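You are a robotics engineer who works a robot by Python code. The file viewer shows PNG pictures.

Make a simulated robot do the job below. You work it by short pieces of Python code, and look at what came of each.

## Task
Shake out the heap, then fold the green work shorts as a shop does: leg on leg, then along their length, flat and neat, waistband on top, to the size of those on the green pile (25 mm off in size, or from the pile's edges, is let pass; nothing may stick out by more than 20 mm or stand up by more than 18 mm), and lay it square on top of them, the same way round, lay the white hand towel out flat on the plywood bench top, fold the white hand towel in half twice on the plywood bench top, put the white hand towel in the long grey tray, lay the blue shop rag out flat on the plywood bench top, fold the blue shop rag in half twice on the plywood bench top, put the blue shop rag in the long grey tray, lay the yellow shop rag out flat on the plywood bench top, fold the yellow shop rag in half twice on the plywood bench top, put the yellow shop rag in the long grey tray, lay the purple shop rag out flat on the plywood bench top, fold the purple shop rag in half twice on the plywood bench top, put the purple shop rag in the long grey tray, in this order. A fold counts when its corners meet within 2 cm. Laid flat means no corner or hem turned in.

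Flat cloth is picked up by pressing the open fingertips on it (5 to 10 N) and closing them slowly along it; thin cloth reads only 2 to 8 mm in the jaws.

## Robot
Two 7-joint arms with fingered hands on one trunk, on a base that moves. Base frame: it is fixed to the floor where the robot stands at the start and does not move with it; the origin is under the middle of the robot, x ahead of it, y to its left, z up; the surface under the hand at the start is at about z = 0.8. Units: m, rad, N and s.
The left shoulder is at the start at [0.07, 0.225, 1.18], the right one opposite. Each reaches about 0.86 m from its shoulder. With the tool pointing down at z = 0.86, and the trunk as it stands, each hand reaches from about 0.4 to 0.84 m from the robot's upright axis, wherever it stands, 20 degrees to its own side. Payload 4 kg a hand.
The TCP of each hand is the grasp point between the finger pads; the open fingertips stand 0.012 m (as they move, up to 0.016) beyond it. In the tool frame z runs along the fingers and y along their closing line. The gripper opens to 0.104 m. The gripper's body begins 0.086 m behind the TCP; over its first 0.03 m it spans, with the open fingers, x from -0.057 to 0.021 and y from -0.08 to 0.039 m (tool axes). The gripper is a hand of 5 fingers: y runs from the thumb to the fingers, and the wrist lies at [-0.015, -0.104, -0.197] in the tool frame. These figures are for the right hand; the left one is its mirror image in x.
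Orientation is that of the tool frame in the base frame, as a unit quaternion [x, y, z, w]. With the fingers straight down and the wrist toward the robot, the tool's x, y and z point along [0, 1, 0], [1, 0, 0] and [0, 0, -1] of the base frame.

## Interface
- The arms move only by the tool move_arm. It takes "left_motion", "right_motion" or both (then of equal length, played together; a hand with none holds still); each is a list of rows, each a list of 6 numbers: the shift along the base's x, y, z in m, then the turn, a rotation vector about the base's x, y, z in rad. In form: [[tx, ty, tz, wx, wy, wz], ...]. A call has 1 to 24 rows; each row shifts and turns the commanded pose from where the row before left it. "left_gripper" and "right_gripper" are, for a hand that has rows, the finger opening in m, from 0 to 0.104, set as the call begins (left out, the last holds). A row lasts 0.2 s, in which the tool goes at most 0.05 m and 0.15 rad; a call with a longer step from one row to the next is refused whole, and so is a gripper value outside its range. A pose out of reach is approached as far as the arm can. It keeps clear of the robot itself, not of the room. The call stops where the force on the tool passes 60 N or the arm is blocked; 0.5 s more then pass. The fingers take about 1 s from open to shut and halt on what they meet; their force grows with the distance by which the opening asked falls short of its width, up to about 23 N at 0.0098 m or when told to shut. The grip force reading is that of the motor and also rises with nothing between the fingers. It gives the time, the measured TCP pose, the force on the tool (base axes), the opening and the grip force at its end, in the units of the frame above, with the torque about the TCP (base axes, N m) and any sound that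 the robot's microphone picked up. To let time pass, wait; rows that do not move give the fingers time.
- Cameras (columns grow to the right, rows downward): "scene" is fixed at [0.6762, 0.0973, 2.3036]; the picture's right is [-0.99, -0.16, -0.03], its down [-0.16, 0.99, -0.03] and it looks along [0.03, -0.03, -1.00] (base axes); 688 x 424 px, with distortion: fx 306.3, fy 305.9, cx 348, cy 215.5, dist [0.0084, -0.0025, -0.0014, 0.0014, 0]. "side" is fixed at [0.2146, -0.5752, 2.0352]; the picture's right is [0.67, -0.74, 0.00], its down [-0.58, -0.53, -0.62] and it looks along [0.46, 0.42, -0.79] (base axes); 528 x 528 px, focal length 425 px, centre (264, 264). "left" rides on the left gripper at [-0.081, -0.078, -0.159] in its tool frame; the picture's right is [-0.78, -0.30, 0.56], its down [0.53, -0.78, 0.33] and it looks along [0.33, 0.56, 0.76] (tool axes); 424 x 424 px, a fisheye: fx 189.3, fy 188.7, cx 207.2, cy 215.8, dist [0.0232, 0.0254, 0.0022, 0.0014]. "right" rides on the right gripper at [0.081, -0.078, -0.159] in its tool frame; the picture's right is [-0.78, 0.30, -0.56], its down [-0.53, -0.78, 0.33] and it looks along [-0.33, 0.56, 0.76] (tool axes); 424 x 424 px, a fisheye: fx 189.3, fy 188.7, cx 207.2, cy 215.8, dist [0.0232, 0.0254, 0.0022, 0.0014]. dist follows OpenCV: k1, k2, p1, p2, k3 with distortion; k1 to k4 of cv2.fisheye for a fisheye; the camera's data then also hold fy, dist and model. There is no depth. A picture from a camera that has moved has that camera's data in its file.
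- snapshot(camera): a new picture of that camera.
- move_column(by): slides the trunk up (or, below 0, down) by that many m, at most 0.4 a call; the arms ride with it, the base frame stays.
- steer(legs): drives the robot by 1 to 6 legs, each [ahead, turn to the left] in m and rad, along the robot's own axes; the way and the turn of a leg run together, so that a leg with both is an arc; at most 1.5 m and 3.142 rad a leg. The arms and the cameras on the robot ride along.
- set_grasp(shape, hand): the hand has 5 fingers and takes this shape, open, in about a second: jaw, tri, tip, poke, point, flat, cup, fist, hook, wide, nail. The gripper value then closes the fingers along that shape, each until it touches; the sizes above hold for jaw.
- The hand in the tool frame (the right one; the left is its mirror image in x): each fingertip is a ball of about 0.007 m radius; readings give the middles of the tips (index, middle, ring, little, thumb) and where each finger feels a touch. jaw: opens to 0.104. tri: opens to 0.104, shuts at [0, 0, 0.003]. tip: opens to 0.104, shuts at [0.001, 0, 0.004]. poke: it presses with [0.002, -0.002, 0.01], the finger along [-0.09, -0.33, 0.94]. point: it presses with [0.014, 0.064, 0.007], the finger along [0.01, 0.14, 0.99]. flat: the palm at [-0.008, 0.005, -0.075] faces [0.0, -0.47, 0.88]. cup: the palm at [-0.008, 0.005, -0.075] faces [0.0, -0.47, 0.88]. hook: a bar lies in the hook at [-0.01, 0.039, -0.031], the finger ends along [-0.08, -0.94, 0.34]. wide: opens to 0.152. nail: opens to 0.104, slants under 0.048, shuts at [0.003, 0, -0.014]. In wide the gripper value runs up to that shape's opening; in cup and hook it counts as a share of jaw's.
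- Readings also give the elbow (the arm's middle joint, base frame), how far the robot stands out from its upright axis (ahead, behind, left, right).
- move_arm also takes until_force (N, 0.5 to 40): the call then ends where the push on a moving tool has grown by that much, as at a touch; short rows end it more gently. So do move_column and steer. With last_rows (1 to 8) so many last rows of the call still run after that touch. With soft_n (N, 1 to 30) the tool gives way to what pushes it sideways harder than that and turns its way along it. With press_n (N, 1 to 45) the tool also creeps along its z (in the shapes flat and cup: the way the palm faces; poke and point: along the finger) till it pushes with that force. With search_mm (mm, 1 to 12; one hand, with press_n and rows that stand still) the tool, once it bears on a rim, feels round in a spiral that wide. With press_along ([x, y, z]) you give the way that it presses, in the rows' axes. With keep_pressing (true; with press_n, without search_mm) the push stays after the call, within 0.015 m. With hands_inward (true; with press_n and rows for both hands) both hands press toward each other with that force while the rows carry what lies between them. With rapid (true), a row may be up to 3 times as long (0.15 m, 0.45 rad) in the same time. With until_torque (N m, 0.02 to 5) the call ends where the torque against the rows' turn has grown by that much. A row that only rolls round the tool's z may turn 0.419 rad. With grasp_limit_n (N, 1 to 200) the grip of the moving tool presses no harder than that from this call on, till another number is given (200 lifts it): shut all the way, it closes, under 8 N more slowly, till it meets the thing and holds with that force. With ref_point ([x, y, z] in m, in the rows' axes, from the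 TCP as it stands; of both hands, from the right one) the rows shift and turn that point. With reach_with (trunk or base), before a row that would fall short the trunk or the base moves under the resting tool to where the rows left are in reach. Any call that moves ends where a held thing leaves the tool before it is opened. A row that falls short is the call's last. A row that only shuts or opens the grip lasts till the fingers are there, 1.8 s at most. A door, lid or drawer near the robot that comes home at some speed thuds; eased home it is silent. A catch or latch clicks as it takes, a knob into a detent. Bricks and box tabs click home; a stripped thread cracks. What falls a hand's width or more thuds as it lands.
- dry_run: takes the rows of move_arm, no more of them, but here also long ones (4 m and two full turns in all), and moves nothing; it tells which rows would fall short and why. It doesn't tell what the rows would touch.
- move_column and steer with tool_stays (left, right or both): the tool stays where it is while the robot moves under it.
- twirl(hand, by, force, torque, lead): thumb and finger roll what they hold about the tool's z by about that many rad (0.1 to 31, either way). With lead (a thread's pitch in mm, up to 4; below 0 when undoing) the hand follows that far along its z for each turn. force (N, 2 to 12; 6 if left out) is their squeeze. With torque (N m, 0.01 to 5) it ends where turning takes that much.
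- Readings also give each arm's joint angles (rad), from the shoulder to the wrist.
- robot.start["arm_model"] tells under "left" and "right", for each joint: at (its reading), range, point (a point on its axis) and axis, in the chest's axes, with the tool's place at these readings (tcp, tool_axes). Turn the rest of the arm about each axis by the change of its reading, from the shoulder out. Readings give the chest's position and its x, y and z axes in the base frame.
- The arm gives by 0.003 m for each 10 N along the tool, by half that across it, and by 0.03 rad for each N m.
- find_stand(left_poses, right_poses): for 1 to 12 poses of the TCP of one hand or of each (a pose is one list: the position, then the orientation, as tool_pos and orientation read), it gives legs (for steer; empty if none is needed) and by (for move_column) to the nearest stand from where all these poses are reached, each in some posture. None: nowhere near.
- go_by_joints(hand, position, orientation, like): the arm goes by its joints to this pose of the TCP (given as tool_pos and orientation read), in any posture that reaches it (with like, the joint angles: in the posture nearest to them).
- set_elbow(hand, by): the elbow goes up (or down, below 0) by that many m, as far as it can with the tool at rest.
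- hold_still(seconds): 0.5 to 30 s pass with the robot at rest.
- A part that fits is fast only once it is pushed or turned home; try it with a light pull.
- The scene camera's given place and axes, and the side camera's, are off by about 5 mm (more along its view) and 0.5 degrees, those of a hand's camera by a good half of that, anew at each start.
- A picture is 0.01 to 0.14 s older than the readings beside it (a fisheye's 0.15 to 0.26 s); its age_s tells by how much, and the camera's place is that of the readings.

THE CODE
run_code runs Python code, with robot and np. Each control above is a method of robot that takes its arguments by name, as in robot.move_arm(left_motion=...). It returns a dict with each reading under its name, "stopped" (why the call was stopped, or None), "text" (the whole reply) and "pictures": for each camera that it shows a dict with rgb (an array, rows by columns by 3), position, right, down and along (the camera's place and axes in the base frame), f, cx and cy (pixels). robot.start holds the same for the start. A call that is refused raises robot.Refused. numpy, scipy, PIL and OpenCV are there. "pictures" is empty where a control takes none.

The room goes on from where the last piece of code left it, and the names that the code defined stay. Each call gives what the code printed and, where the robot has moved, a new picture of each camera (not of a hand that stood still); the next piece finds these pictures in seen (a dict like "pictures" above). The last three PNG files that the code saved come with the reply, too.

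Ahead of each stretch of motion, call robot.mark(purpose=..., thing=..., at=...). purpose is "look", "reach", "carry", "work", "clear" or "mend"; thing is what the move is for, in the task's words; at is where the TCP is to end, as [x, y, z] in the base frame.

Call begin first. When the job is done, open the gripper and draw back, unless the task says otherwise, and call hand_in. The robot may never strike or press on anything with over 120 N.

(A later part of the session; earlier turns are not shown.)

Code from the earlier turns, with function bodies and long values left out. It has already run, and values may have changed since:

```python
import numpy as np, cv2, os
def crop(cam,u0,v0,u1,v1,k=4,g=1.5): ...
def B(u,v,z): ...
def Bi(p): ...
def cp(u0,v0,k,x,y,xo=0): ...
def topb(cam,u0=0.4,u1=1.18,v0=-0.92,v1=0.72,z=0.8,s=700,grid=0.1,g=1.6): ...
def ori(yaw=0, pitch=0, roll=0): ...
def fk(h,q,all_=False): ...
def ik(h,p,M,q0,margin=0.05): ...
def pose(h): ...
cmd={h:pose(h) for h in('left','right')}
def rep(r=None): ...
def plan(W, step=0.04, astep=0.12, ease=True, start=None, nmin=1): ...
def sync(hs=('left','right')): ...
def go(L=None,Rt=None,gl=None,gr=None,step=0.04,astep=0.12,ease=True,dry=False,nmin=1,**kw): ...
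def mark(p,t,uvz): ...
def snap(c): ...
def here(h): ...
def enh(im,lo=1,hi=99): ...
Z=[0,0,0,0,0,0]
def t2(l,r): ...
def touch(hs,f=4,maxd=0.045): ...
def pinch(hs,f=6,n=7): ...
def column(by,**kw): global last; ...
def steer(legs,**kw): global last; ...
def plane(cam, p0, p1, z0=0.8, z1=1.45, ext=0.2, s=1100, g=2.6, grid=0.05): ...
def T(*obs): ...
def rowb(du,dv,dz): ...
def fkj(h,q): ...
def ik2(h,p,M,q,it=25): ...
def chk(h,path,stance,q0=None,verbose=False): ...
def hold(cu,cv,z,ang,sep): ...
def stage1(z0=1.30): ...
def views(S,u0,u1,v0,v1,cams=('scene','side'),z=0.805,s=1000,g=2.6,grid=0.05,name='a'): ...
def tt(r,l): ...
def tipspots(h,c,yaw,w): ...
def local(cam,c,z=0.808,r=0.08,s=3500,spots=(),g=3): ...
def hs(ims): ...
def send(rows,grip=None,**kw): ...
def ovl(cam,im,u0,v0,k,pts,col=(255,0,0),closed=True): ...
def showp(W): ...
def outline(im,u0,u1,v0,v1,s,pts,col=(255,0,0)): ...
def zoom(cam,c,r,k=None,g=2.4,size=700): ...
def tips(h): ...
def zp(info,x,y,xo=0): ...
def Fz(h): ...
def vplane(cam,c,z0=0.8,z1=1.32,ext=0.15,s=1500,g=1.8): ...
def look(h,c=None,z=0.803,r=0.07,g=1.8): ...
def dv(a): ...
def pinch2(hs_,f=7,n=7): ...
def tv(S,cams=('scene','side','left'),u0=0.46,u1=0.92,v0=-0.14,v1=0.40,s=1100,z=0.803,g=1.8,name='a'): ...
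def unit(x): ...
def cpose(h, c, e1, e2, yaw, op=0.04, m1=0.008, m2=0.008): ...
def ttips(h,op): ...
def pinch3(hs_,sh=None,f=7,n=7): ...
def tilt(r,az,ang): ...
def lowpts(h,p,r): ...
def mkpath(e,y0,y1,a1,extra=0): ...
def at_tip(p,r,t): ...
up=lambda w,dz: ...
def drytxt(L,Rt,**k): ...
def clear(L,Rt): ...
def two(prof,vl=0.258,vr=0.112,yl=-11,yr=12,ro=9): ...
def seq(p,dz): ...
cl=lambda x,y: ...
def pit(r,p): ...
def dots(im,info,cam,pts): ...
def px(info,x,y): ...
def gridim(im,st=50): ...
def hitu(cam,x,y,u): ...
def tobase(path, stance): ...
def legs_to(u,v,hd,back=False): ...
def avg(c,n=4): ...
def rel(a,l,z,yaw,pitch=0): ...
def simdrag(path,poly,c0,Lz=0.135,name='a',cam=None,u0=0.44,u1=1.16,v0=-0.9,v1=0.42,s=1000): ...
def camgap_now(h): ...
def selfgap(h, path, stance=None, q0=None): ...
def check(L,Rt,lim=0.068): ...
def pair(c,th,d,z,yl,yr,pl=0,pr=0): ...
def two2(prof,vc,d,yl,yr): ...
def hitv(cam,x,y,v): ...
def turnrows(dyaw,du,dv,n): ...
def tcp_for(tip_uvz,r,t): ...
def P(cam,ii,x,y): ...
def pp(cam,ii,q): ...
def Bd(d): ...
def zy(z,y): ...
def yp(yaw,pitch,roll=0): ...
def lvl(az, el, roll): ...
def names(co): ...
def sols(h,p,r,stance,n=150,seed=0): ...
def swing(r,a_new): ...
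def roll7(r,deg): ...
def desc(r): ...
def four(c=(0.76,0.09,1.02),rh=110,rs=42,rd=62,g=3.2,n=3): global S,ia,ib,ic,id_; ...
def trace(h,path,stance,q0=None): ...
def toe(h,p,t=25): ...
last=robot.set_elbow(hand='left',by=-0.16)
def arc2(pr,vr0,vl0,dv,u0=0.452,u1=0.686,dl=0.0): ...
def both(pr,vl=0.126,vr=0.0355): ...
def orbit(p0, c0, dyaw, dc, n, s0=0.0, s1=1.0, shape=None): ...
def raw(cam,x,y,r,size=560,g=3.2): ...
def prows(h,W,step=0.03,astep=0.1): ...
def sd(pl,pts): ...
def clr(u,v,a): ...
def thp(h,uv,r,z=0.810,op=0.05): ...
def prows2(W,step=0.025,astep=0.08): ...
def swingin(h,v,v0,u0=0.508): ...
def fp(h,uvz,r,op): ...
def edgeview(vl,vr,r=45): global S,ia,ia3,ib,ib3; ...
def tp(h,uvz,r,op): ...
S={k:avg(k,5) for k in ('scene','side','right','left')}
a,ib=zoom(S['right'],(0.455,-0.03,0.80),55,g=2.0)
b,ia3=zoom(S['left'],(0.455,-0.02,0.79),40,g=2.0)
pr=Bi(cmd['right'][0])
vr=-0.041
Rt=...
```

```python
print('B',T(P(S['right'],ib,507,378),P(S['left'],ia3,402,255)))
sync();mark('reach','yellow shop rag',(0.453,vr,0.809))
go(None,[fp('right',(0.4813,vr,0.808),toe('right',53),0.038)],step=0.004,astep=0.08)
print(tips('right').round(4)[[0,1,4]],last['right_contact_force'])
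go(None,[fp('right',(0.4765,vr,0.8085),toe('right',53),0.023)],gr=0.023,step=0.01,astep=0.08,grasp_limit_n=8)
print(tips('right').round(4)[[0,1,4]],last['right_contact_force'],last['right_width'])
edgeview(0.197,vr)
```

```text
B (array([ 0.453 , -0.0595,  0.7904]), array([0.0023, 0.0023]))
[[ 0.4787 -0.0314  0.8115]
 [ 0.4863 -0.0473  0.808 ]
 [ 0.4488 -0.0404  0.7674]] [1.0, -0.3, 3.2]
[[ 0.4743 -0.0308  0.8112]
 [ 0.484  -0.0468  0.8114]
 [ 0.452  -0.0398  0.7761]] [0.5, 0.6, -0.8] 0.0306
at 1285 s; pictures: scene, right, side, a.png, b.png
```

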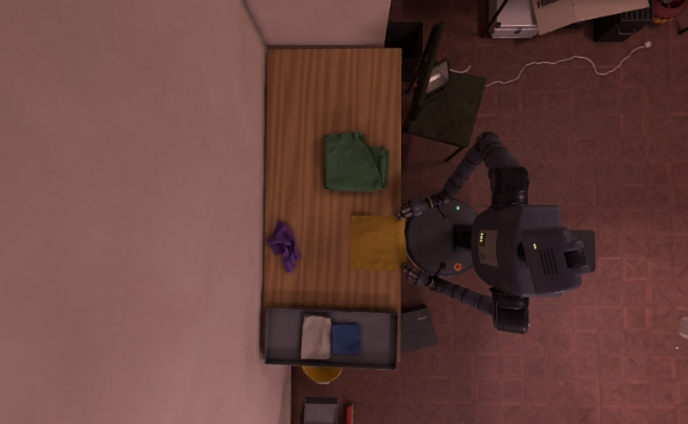

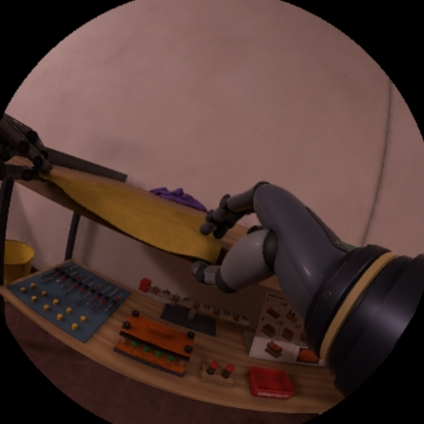

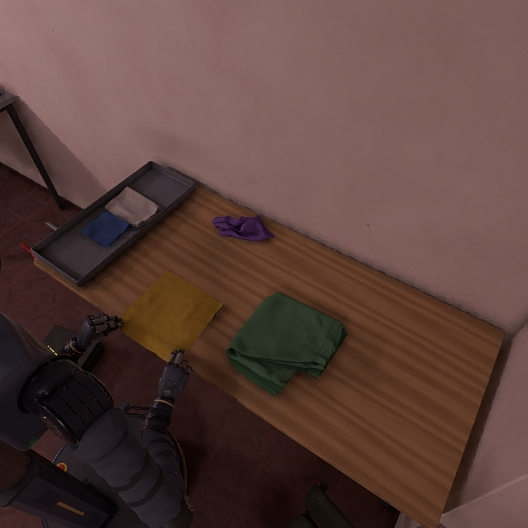

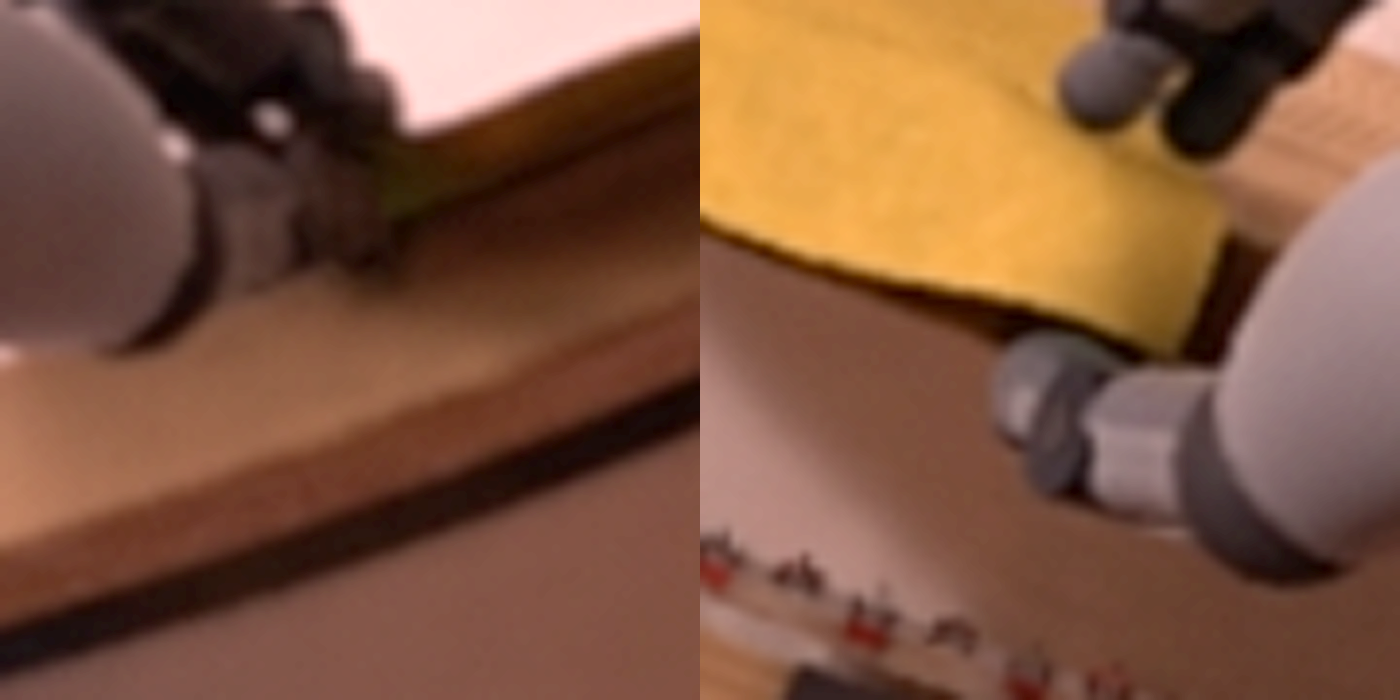

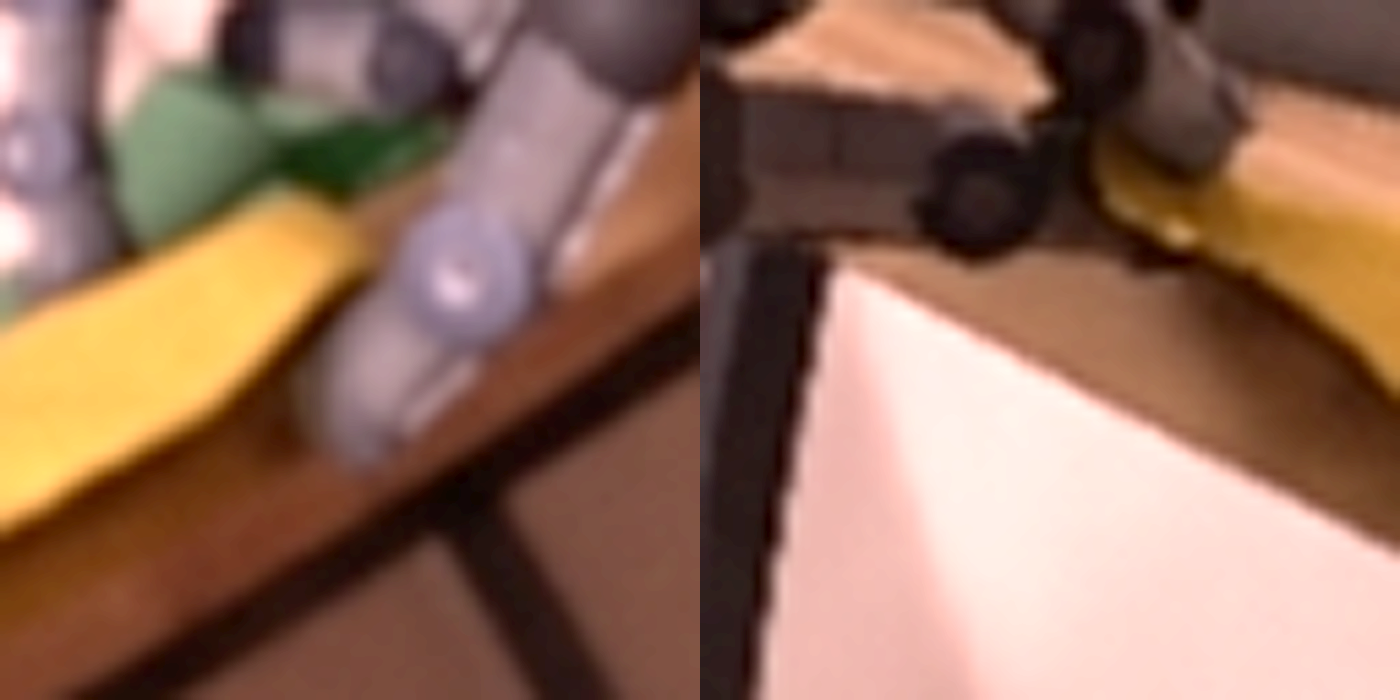

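```python
sync()
Rt=[tp('right',(0.4540,vr,0.787),toe('right',58),0.023),tp('right',(0.4540,vr,0.795),toe('right',70),0.023),tp('right',(0.4535,vr,0.795),toe('right',80),0.023)]
go(None,Rt,step=0.006,astep=0.11);print(tips('right').round(4)[[0,1,4]],last['right_contact_force'])
d=np.array([0.4525,vr,0.810])-Bi(cmd['right'][0])
send({'right':[rowb(*d/2)]*2+[Z]*7},{'right':0.0},grasp_limit_n=8);rep();print(tips('right').round(4)[[0,1,4]])
edgeview(0.197,vr,35)
tv(S,('scene','side'),0.42,0.76,-0.11,0.26,s=1800,g=2.2,name='c')
```

```text
STOP stopped in row 4 (right hand): the held thing left the tool; the commanded pose is now the measured one
[[ 0.4715 -0.0338  0.817 ]
 [ 0.4786 -0.0502  0.8139]
 [ 0.4542 -0.0414  0.7844]] [0.4, 0.0, 0.1]
t 1288.3 stopped None base [0.0815, 0.0833, 0.16] chest z 1.2464
  left uvz [0.4522 0.1968 0.8103] yaw -2 z [ 0.89 -0.42 -0.16] F [-0.7, -0.2, 0.6] w 0.0 g 3.3 q [-0.44  0.22 -0.3   1.38  0.    1.16  0.15] el [0.04 0.36 0.94]
  right uvz [ 0.4514 -0.0427  0.8127] yaw 0 z [ 0.77  0.42 -0.47] F [0.1, 0.3, 1.3] w 0.0001 g 7.4 q [-0.19  0.73 -1.04  1.75 -2.02 -0.98  2.61] el [ 0.13 -0.36  0.99]
[[ 0.4539 -0.0323  0.8173]
 [ 0.46   -0.0467  0.8116]
 [ 0.4514 -0.0431  0.8035]]
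at 1288 s; pictures: scene, right, side, a.png, b.png, c.png
```

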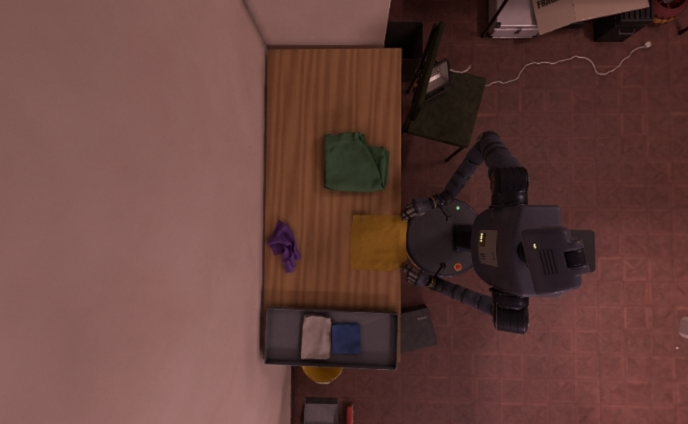

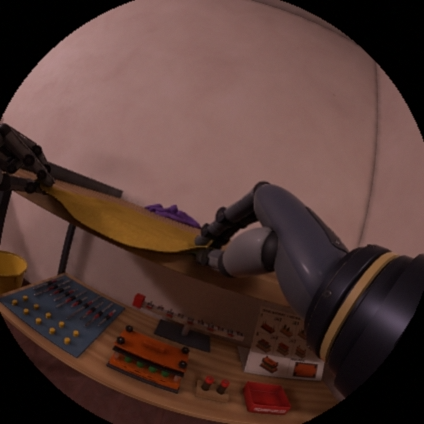

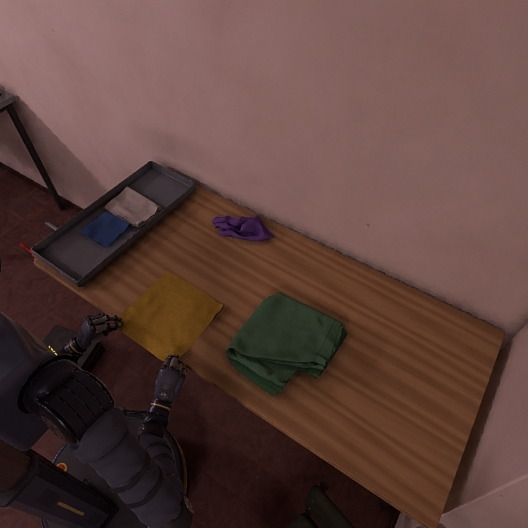

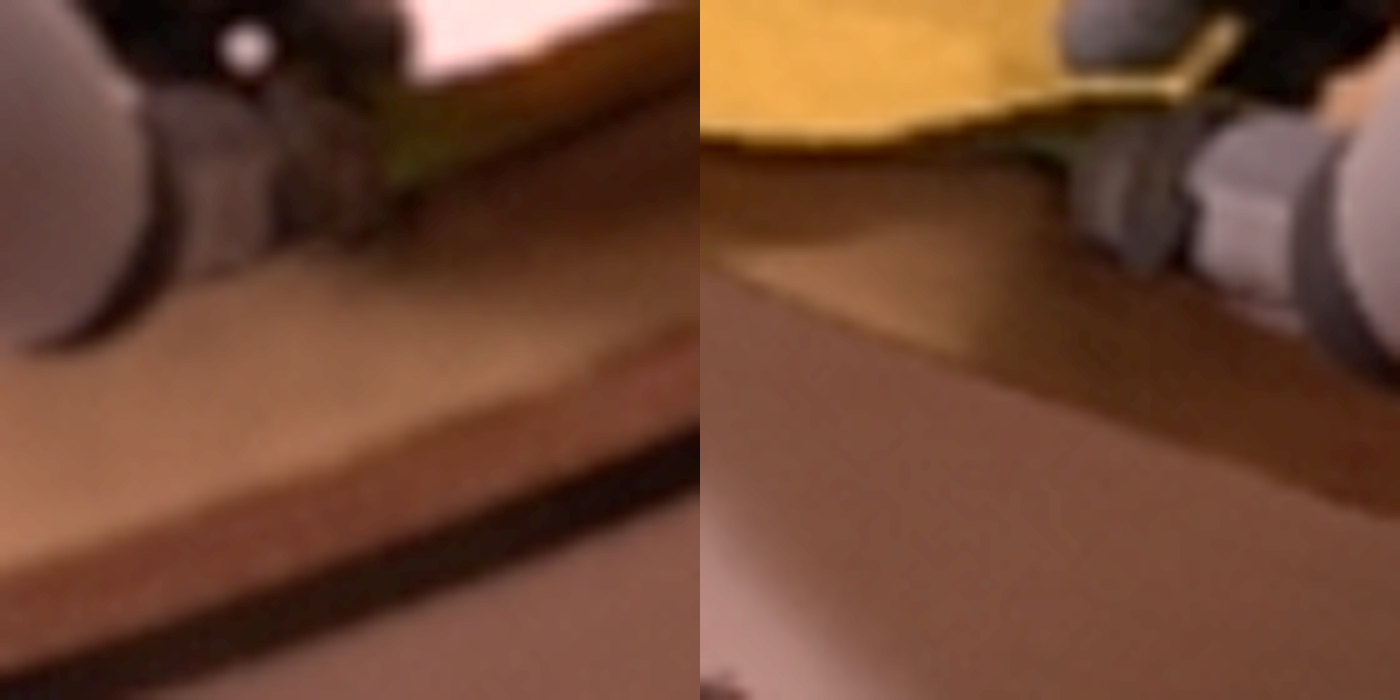

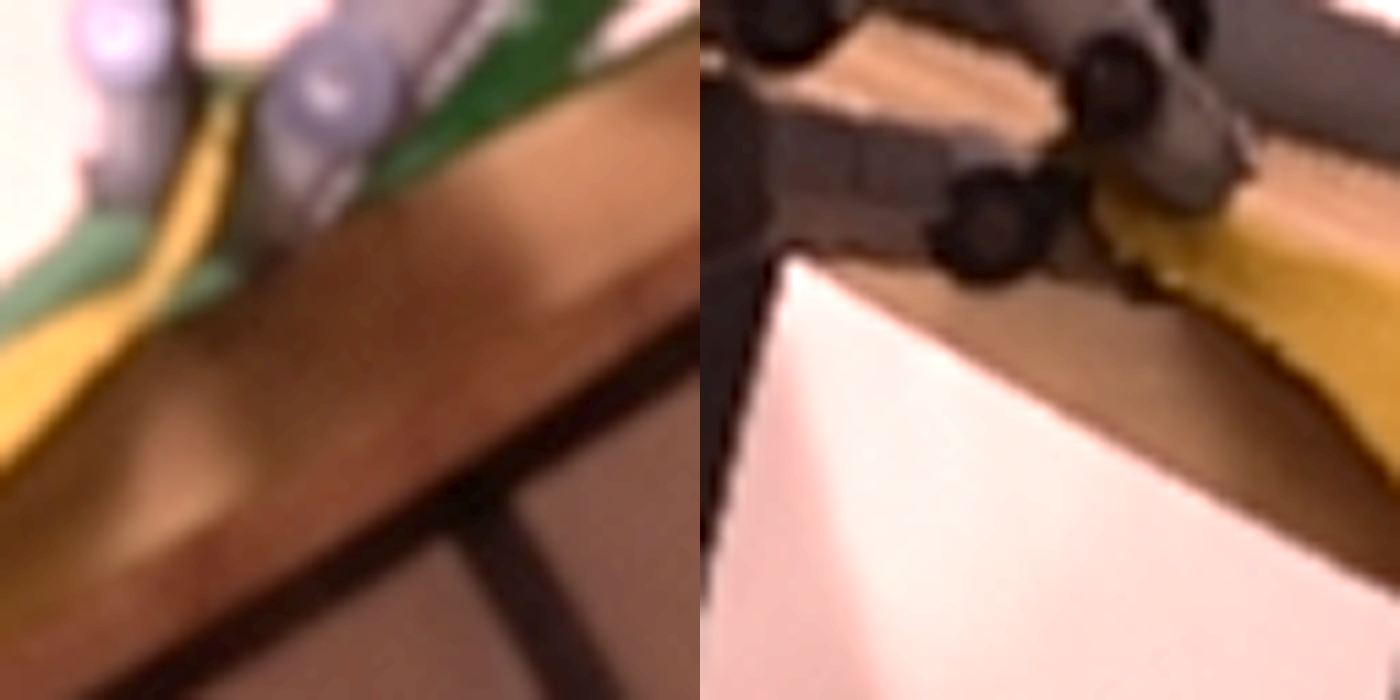

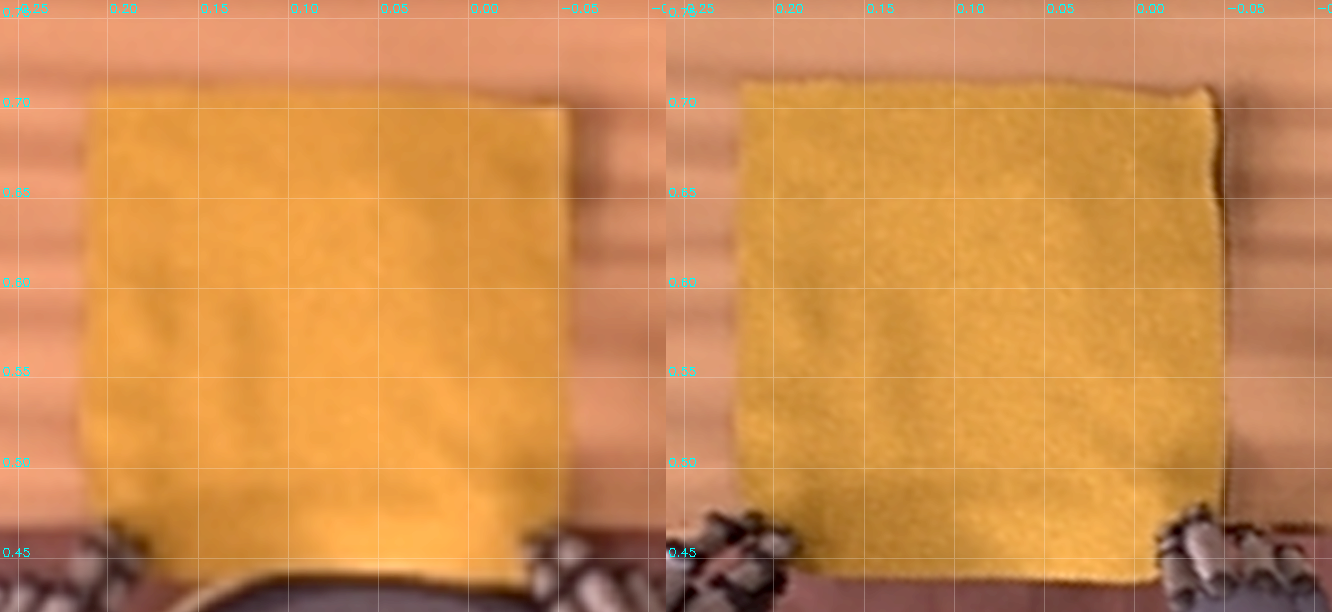

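```python
sync();vl,vr=0.196,-0.042
arcp=[(0.453,0.830,68),(0.474,0.872,50),(0.518,0.910,25),(0.575,0.926,0),(0.628,0.912,-20),(0.663,0.880,-34),(0.679,0.853,-41)]
L=[((u+0.005*i/6,vl,z),toe('left',p)) for i,(u,z,p) in enumerate(arcp)]
Rt=[((u-0.005*i/6,vr,z-0.002),toe('right',min(p,58))) for i,(u,z,p) in enumerate(arcp)]
print(chk('left',L,(0.093,0.07,0.6,1.246)));print(chk('right',Rt,(0.093,0.07,0.6,1.246)))
if check(L,Rt):
    mark('work','yellow shop rag',(0.69,vl,0.83))
    go(L[:3],Rt[:3],gl=0.0,gr=0.0,step=0.02,astep=0.1,grasp_limit_n=8);rep()
    four((0.56,0.08,0.84),110,40,58,g=2.2)
```

```text
e0.000/0.000 x0.46 m0.59 | e0.000/0.000 x0.36 m0.45 | e0.000/0.000 x0.29 m0.20 | e0.000/0.000 x0.35 m0.38 | e0.000/0.000 x0.45 m0.36 | e0.000/0.000 x0.54 m0.35 | e0.000/0.000 x0.59 m0.39
e0.000/0.000 x0.42 m0.45 | e0.000/0.000 x0.36 m0.45 | e0.000/0.000 x0.29 m0.19 | e0.000/0.000 x0.34 m0.36 | e0.000/0.000 x0.44 m0.77 | e0.000/0.000 x0.53 m0.71 | e0.000/0.000 x0.58 m0.66
every row is in reach | left cam/forearm [0.107, 0.107, 0.107, 0.107, 0.107, 0.107, 0.107] | right cam/forearm [0.107, 0.107, 0.107, 0.107, 0.107, 0.107, 0.107] | hands 0.184
t 1291.1 stopped None base [0.0815, 0.0833, 0.16] chest z 1.2464
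  left uvz [0.5195 0.1968 0.9108] yaw 0 z [ 0.39 -0.42 -0.82] F [-0.1, -0.2, -0.2] w 0.0 g 3.9 q [-0.36  0.32 -0.18  2.31  0.26 -0.72  0.4 ] el [0.07 0.4  0.95]
  right uvz [ 0.5163 -0.0406  0.9069] yaw -0 z [ 0.38  0.42 -0.82] F [-0.7, -1.0, 0.2] w 0.0001 g 7.7 q [ 0.1   0.93 -0.9   2.32 -0.38 -0.81  1.58] el [ 0.2  -0.41  1.04]
at 1292 s; pictures: scene, right, left, side, a.png, b.png
```

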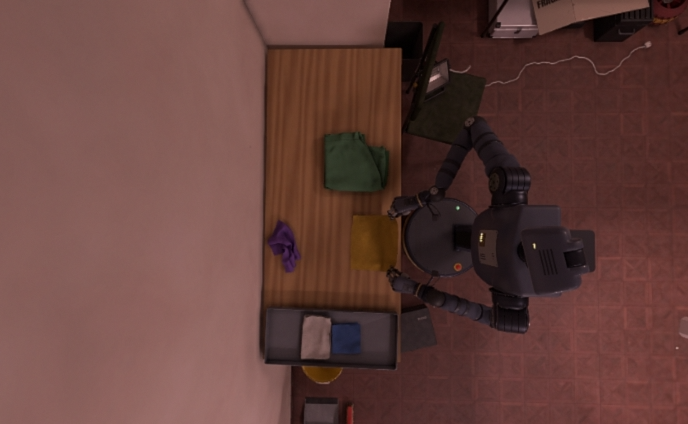

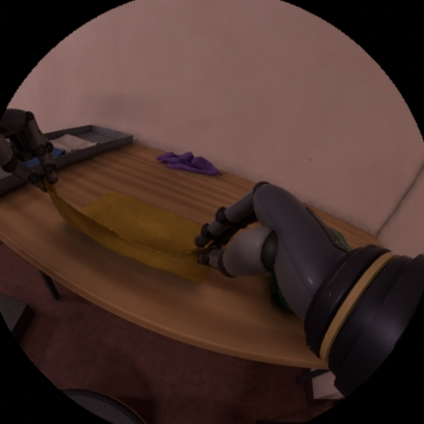

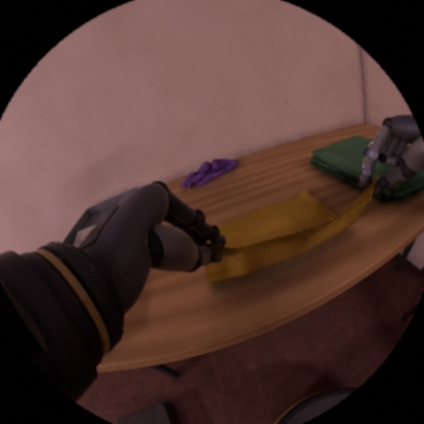

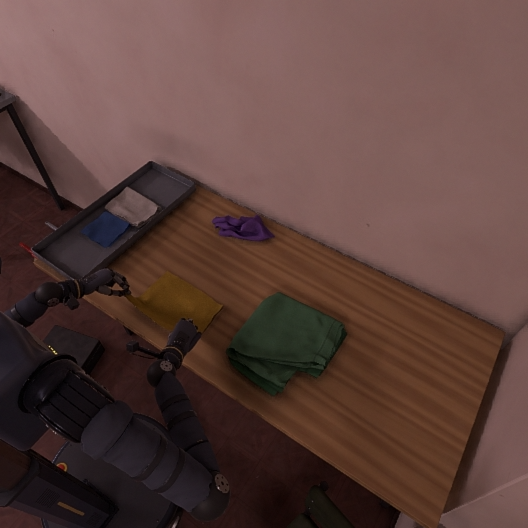

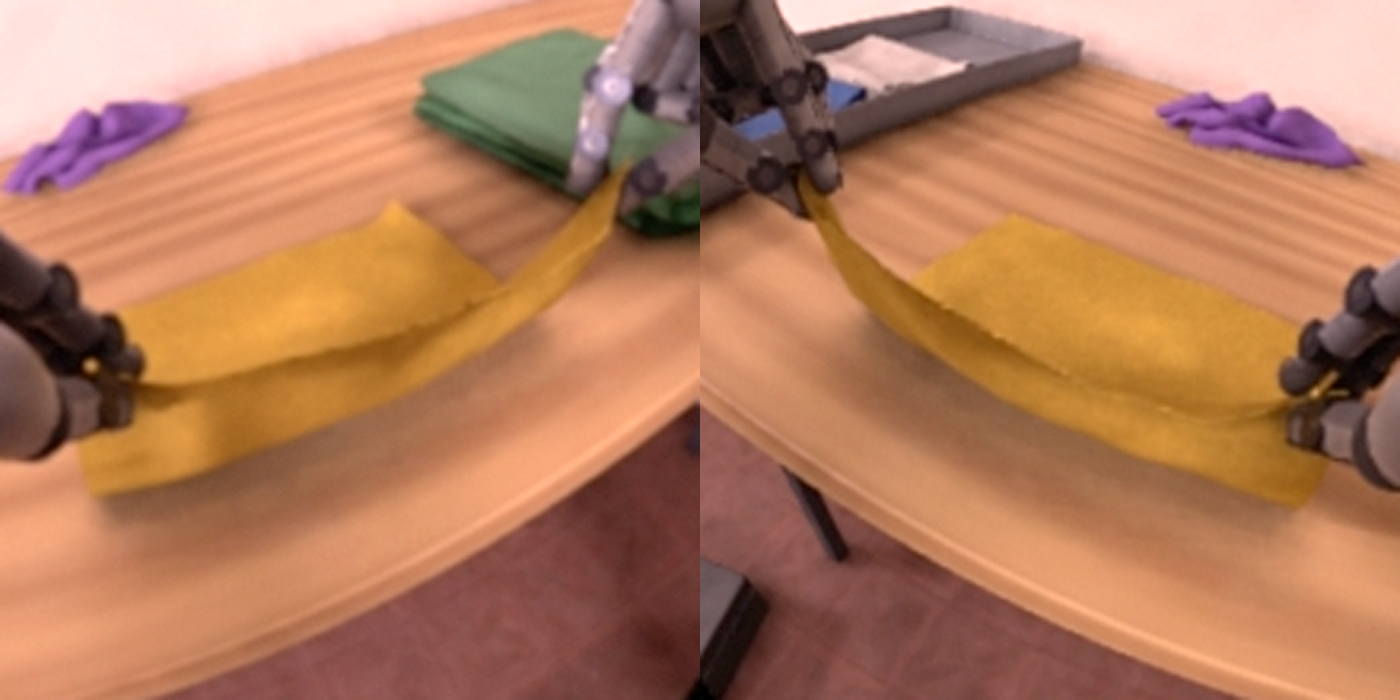

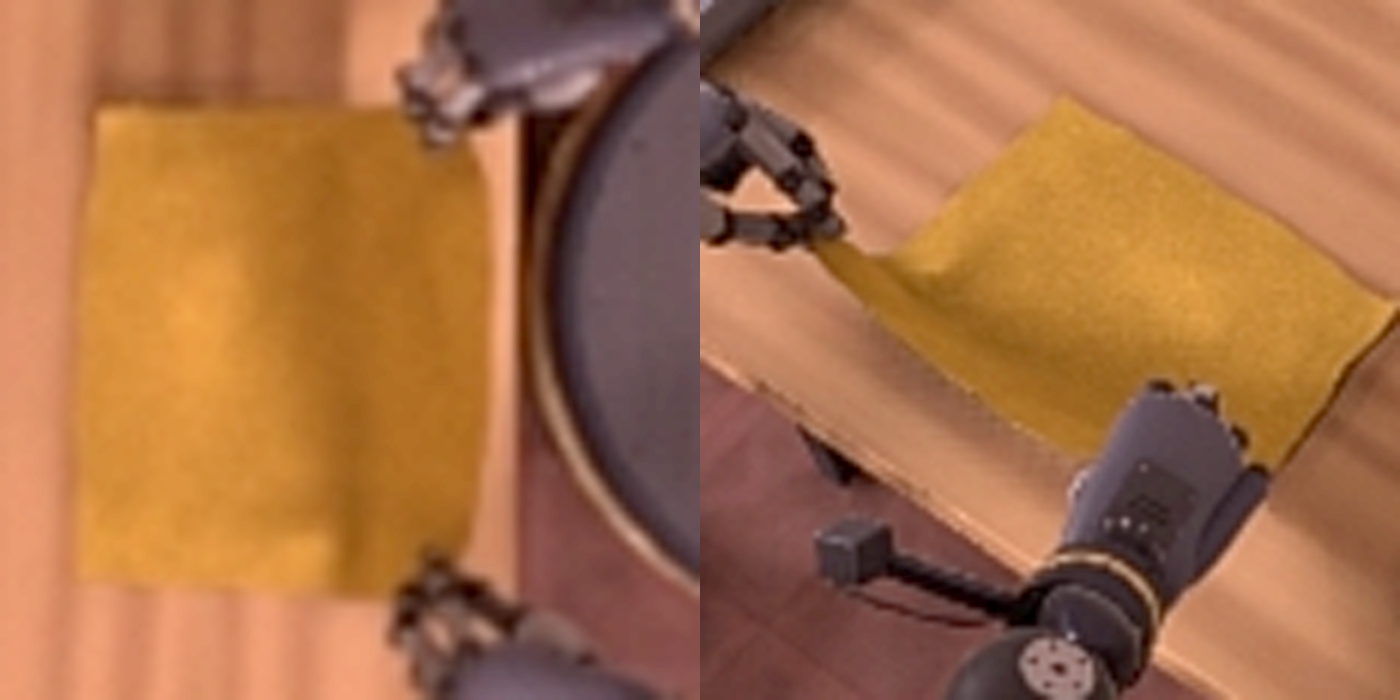

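```python
L=[((p[0],0.197,p[2]),q) for p,q in L[3:]];Rt=[((p[0],-0.0445,p[2]),q) for p,q in Rt[3:]]
go(L,Rt,step=0.02,astep=0.1);rep()
four((0.66,0.08,0.82),120,40,58,g=2.2)
tv(S,('scene','left','right'),0.50,0.78,-0.11,0.26,s=1250,g=2.2,name='c')
```

```text
t 1297.5 stopped None base [0.0815, 0.0833, 0.16] chest z 1.2463
  left uvz [0.685  0.1986 0.8536] yaw 0 z [-0.59 -0.43 -0.68] F [-0.5, -0.5, -0.6] w 0.0 g 3.3 q [ 0.82  0.18 -0.4   0.94  0.76 -1.62  0.51] el [0.41 0.35 1.04]
  right uvz [ 0.6752 -0.0427  0.8512] yaw 0 z [-0.6   0.42 -0.68] F [0.2, 0.6, -0.4] w 0.0001 g 7.8 q [ 0.98  0.4  -1.02  1.    1.29 -1.38  0.71] el [ 0.43 -0.27  1.08]
at 1298 s; pictures: scene, right, left, side, a.png, b.png, c.png
```

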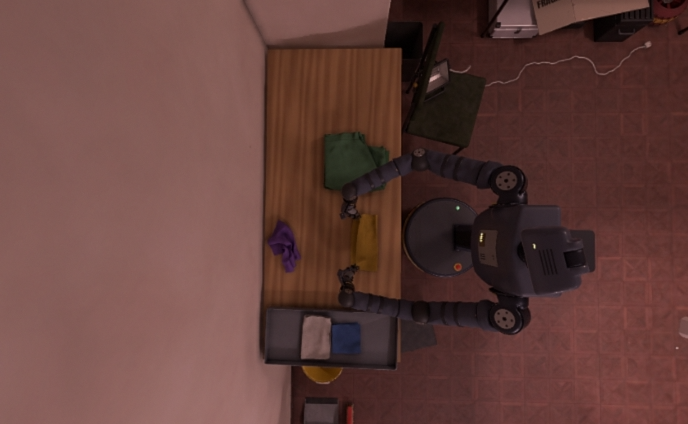

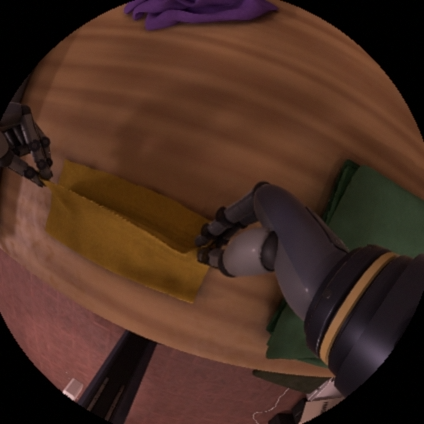

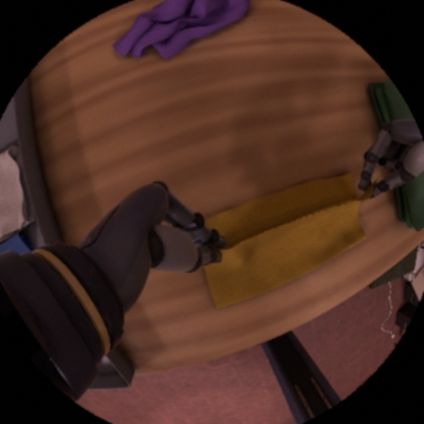

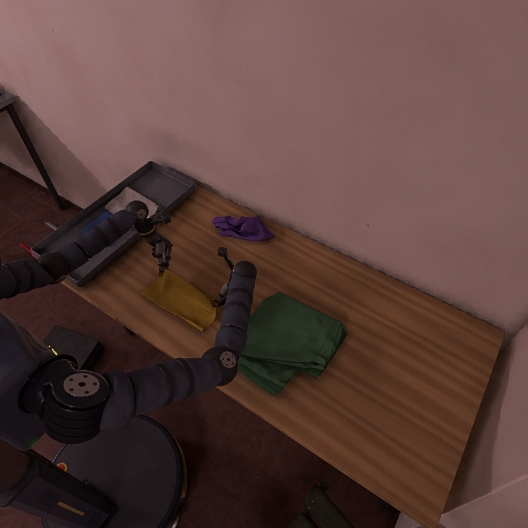

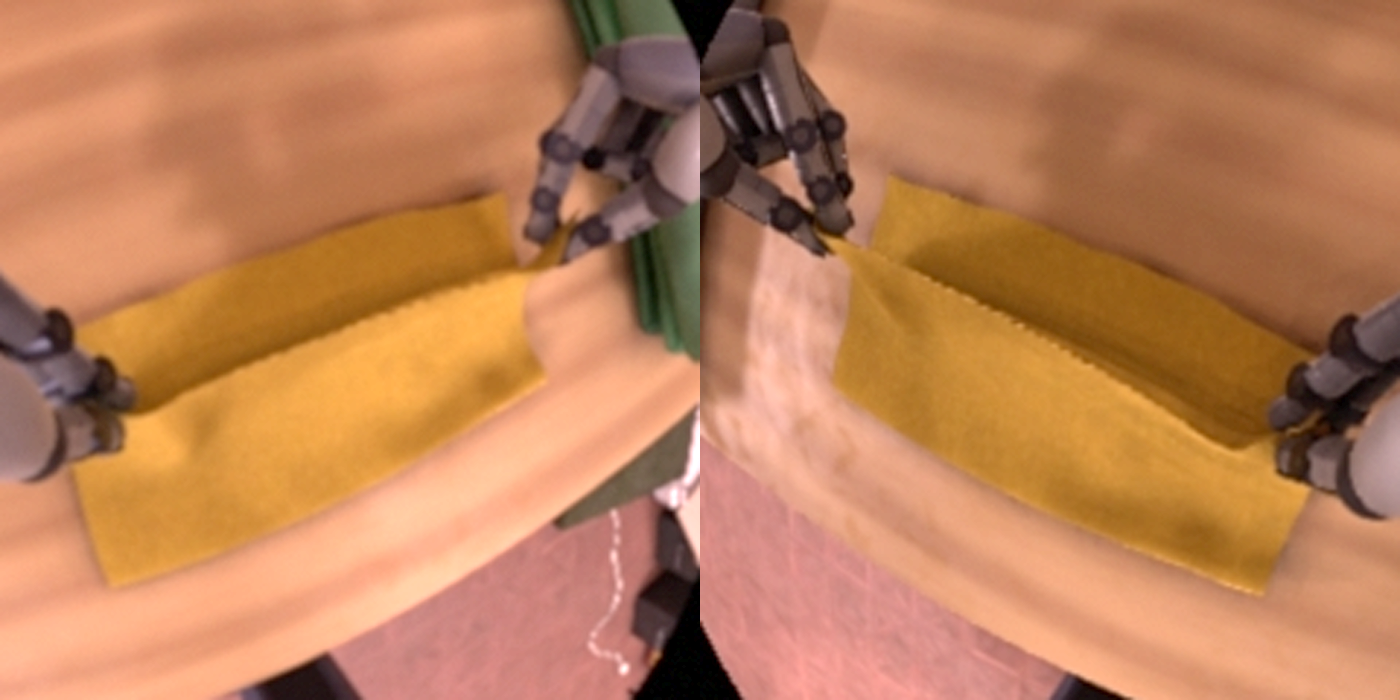

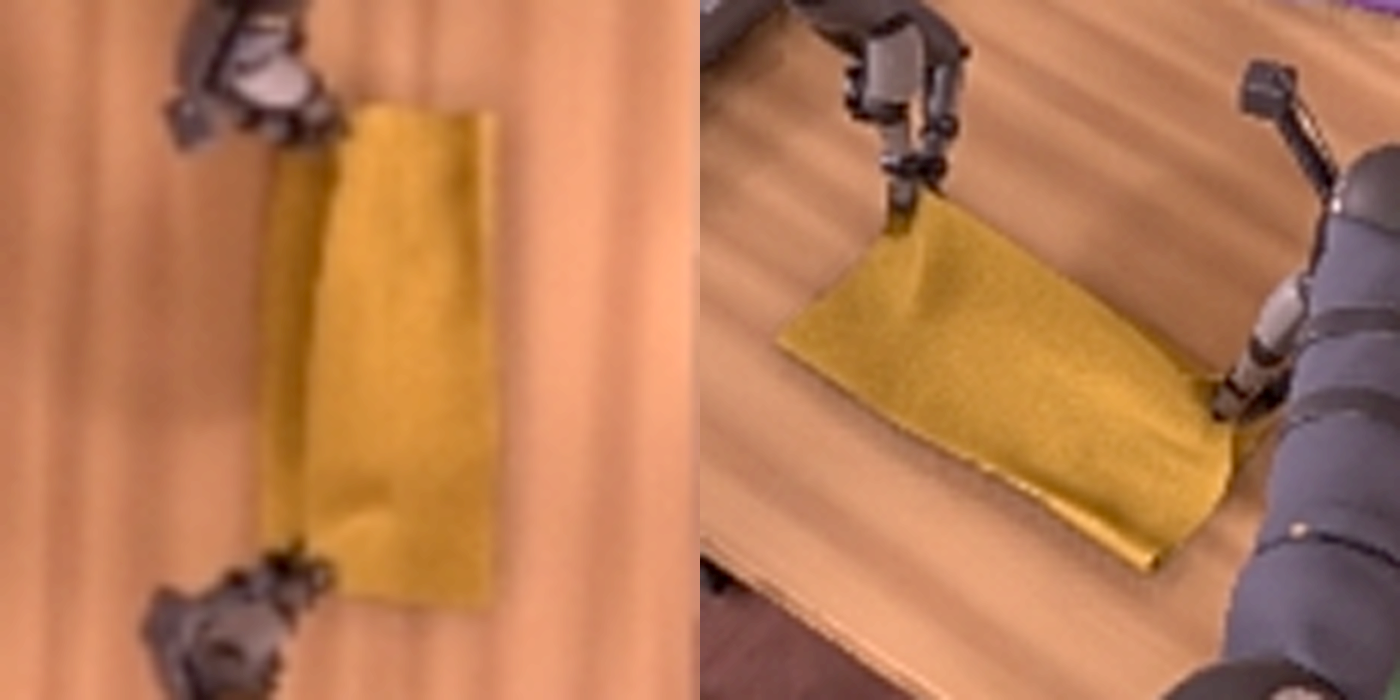

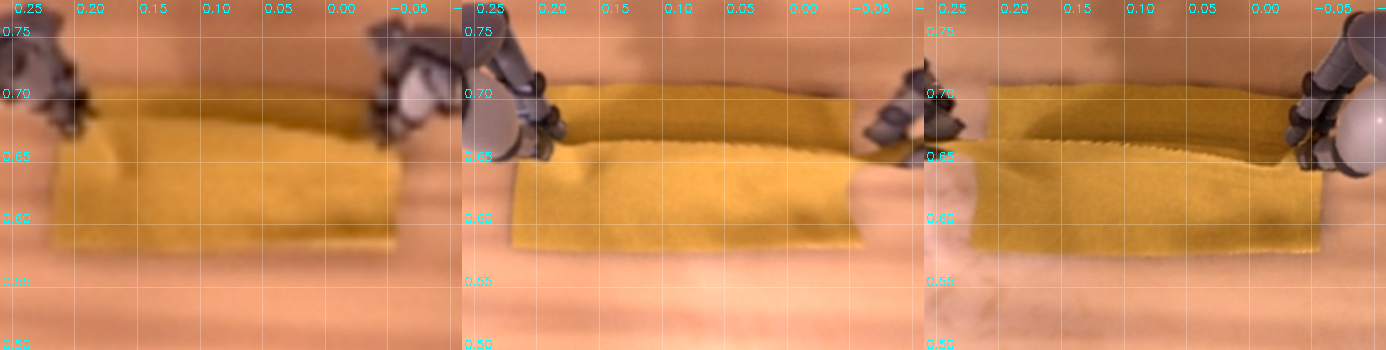

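```python
L=[((0.690,0.196,0.840),toe('left',-44)),((0.6925,0.195,0.829),toe('left',-46))]
Rt=[((0.678,-0.0455,0.839),toe('right',-44)),((0.680,-0.046,0.829),toe('right',-46))]
print(check(L+[((0.725,0.205,0.845),toe('left',-42))],Rt+[((0.715,-0.055,0.845),toe('right',-42))]))
go(L,Rt,step=0.008,astep=0.05);rep();print(tips('left').round(3)[[0,1,4]],tips('right').round(3)[[0,1,4]])
four((0.66,0.08,0.81),120,36,52,g=2.2)
tv(S,('scene','left','right'),0.52,0.76,-0.11,0.26,s=1250,z=0.806,g=2.2,name='c')
```

```text
every row is in reach | left cam/forearm [0.107, 0.107, 0.107] | right cam/forearm [0.107, 0.107, 0.107] | hands 0.187
True
t 1302.4 stopped None base [0.0815, 0.0833, 0.16] chest z 1.246
  left uvz [0.6922 0.1966 0.8299] yaw 0 z [-0.65 -0.43 -0.63] F [-1.1, 0.8, 0.3] w 0.0 g 3.7 q [ 0.93  0.11 -0.42  0.62  0.76 -1.55  0.42] el [0.44 0.33 1.07]
  right uvz [ 0.6809 -0.0443  0.8282] yaw 0 z [-0.66  0.42 -0.63] F [0.1, 0.2, -0.4] w 0.0001 g 7.7 q [ 1.01  0.3  -1.02  0.75  1.32 -1.4   0.58] el [ 0.44 -0.23  1.08]
[[0.694 0.186 0.831]
 [0.688 0.202 0.823]
 [0.683 0.196 0.833]] [[ 0.685 -0.034  0.825]
 [ 0.678 -0.048  0.82 ]
 [ 0.674 -0.043  0.831]]
at 1303 s; pictures: scene, right, left, side, a.png, b.png, c.png
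```

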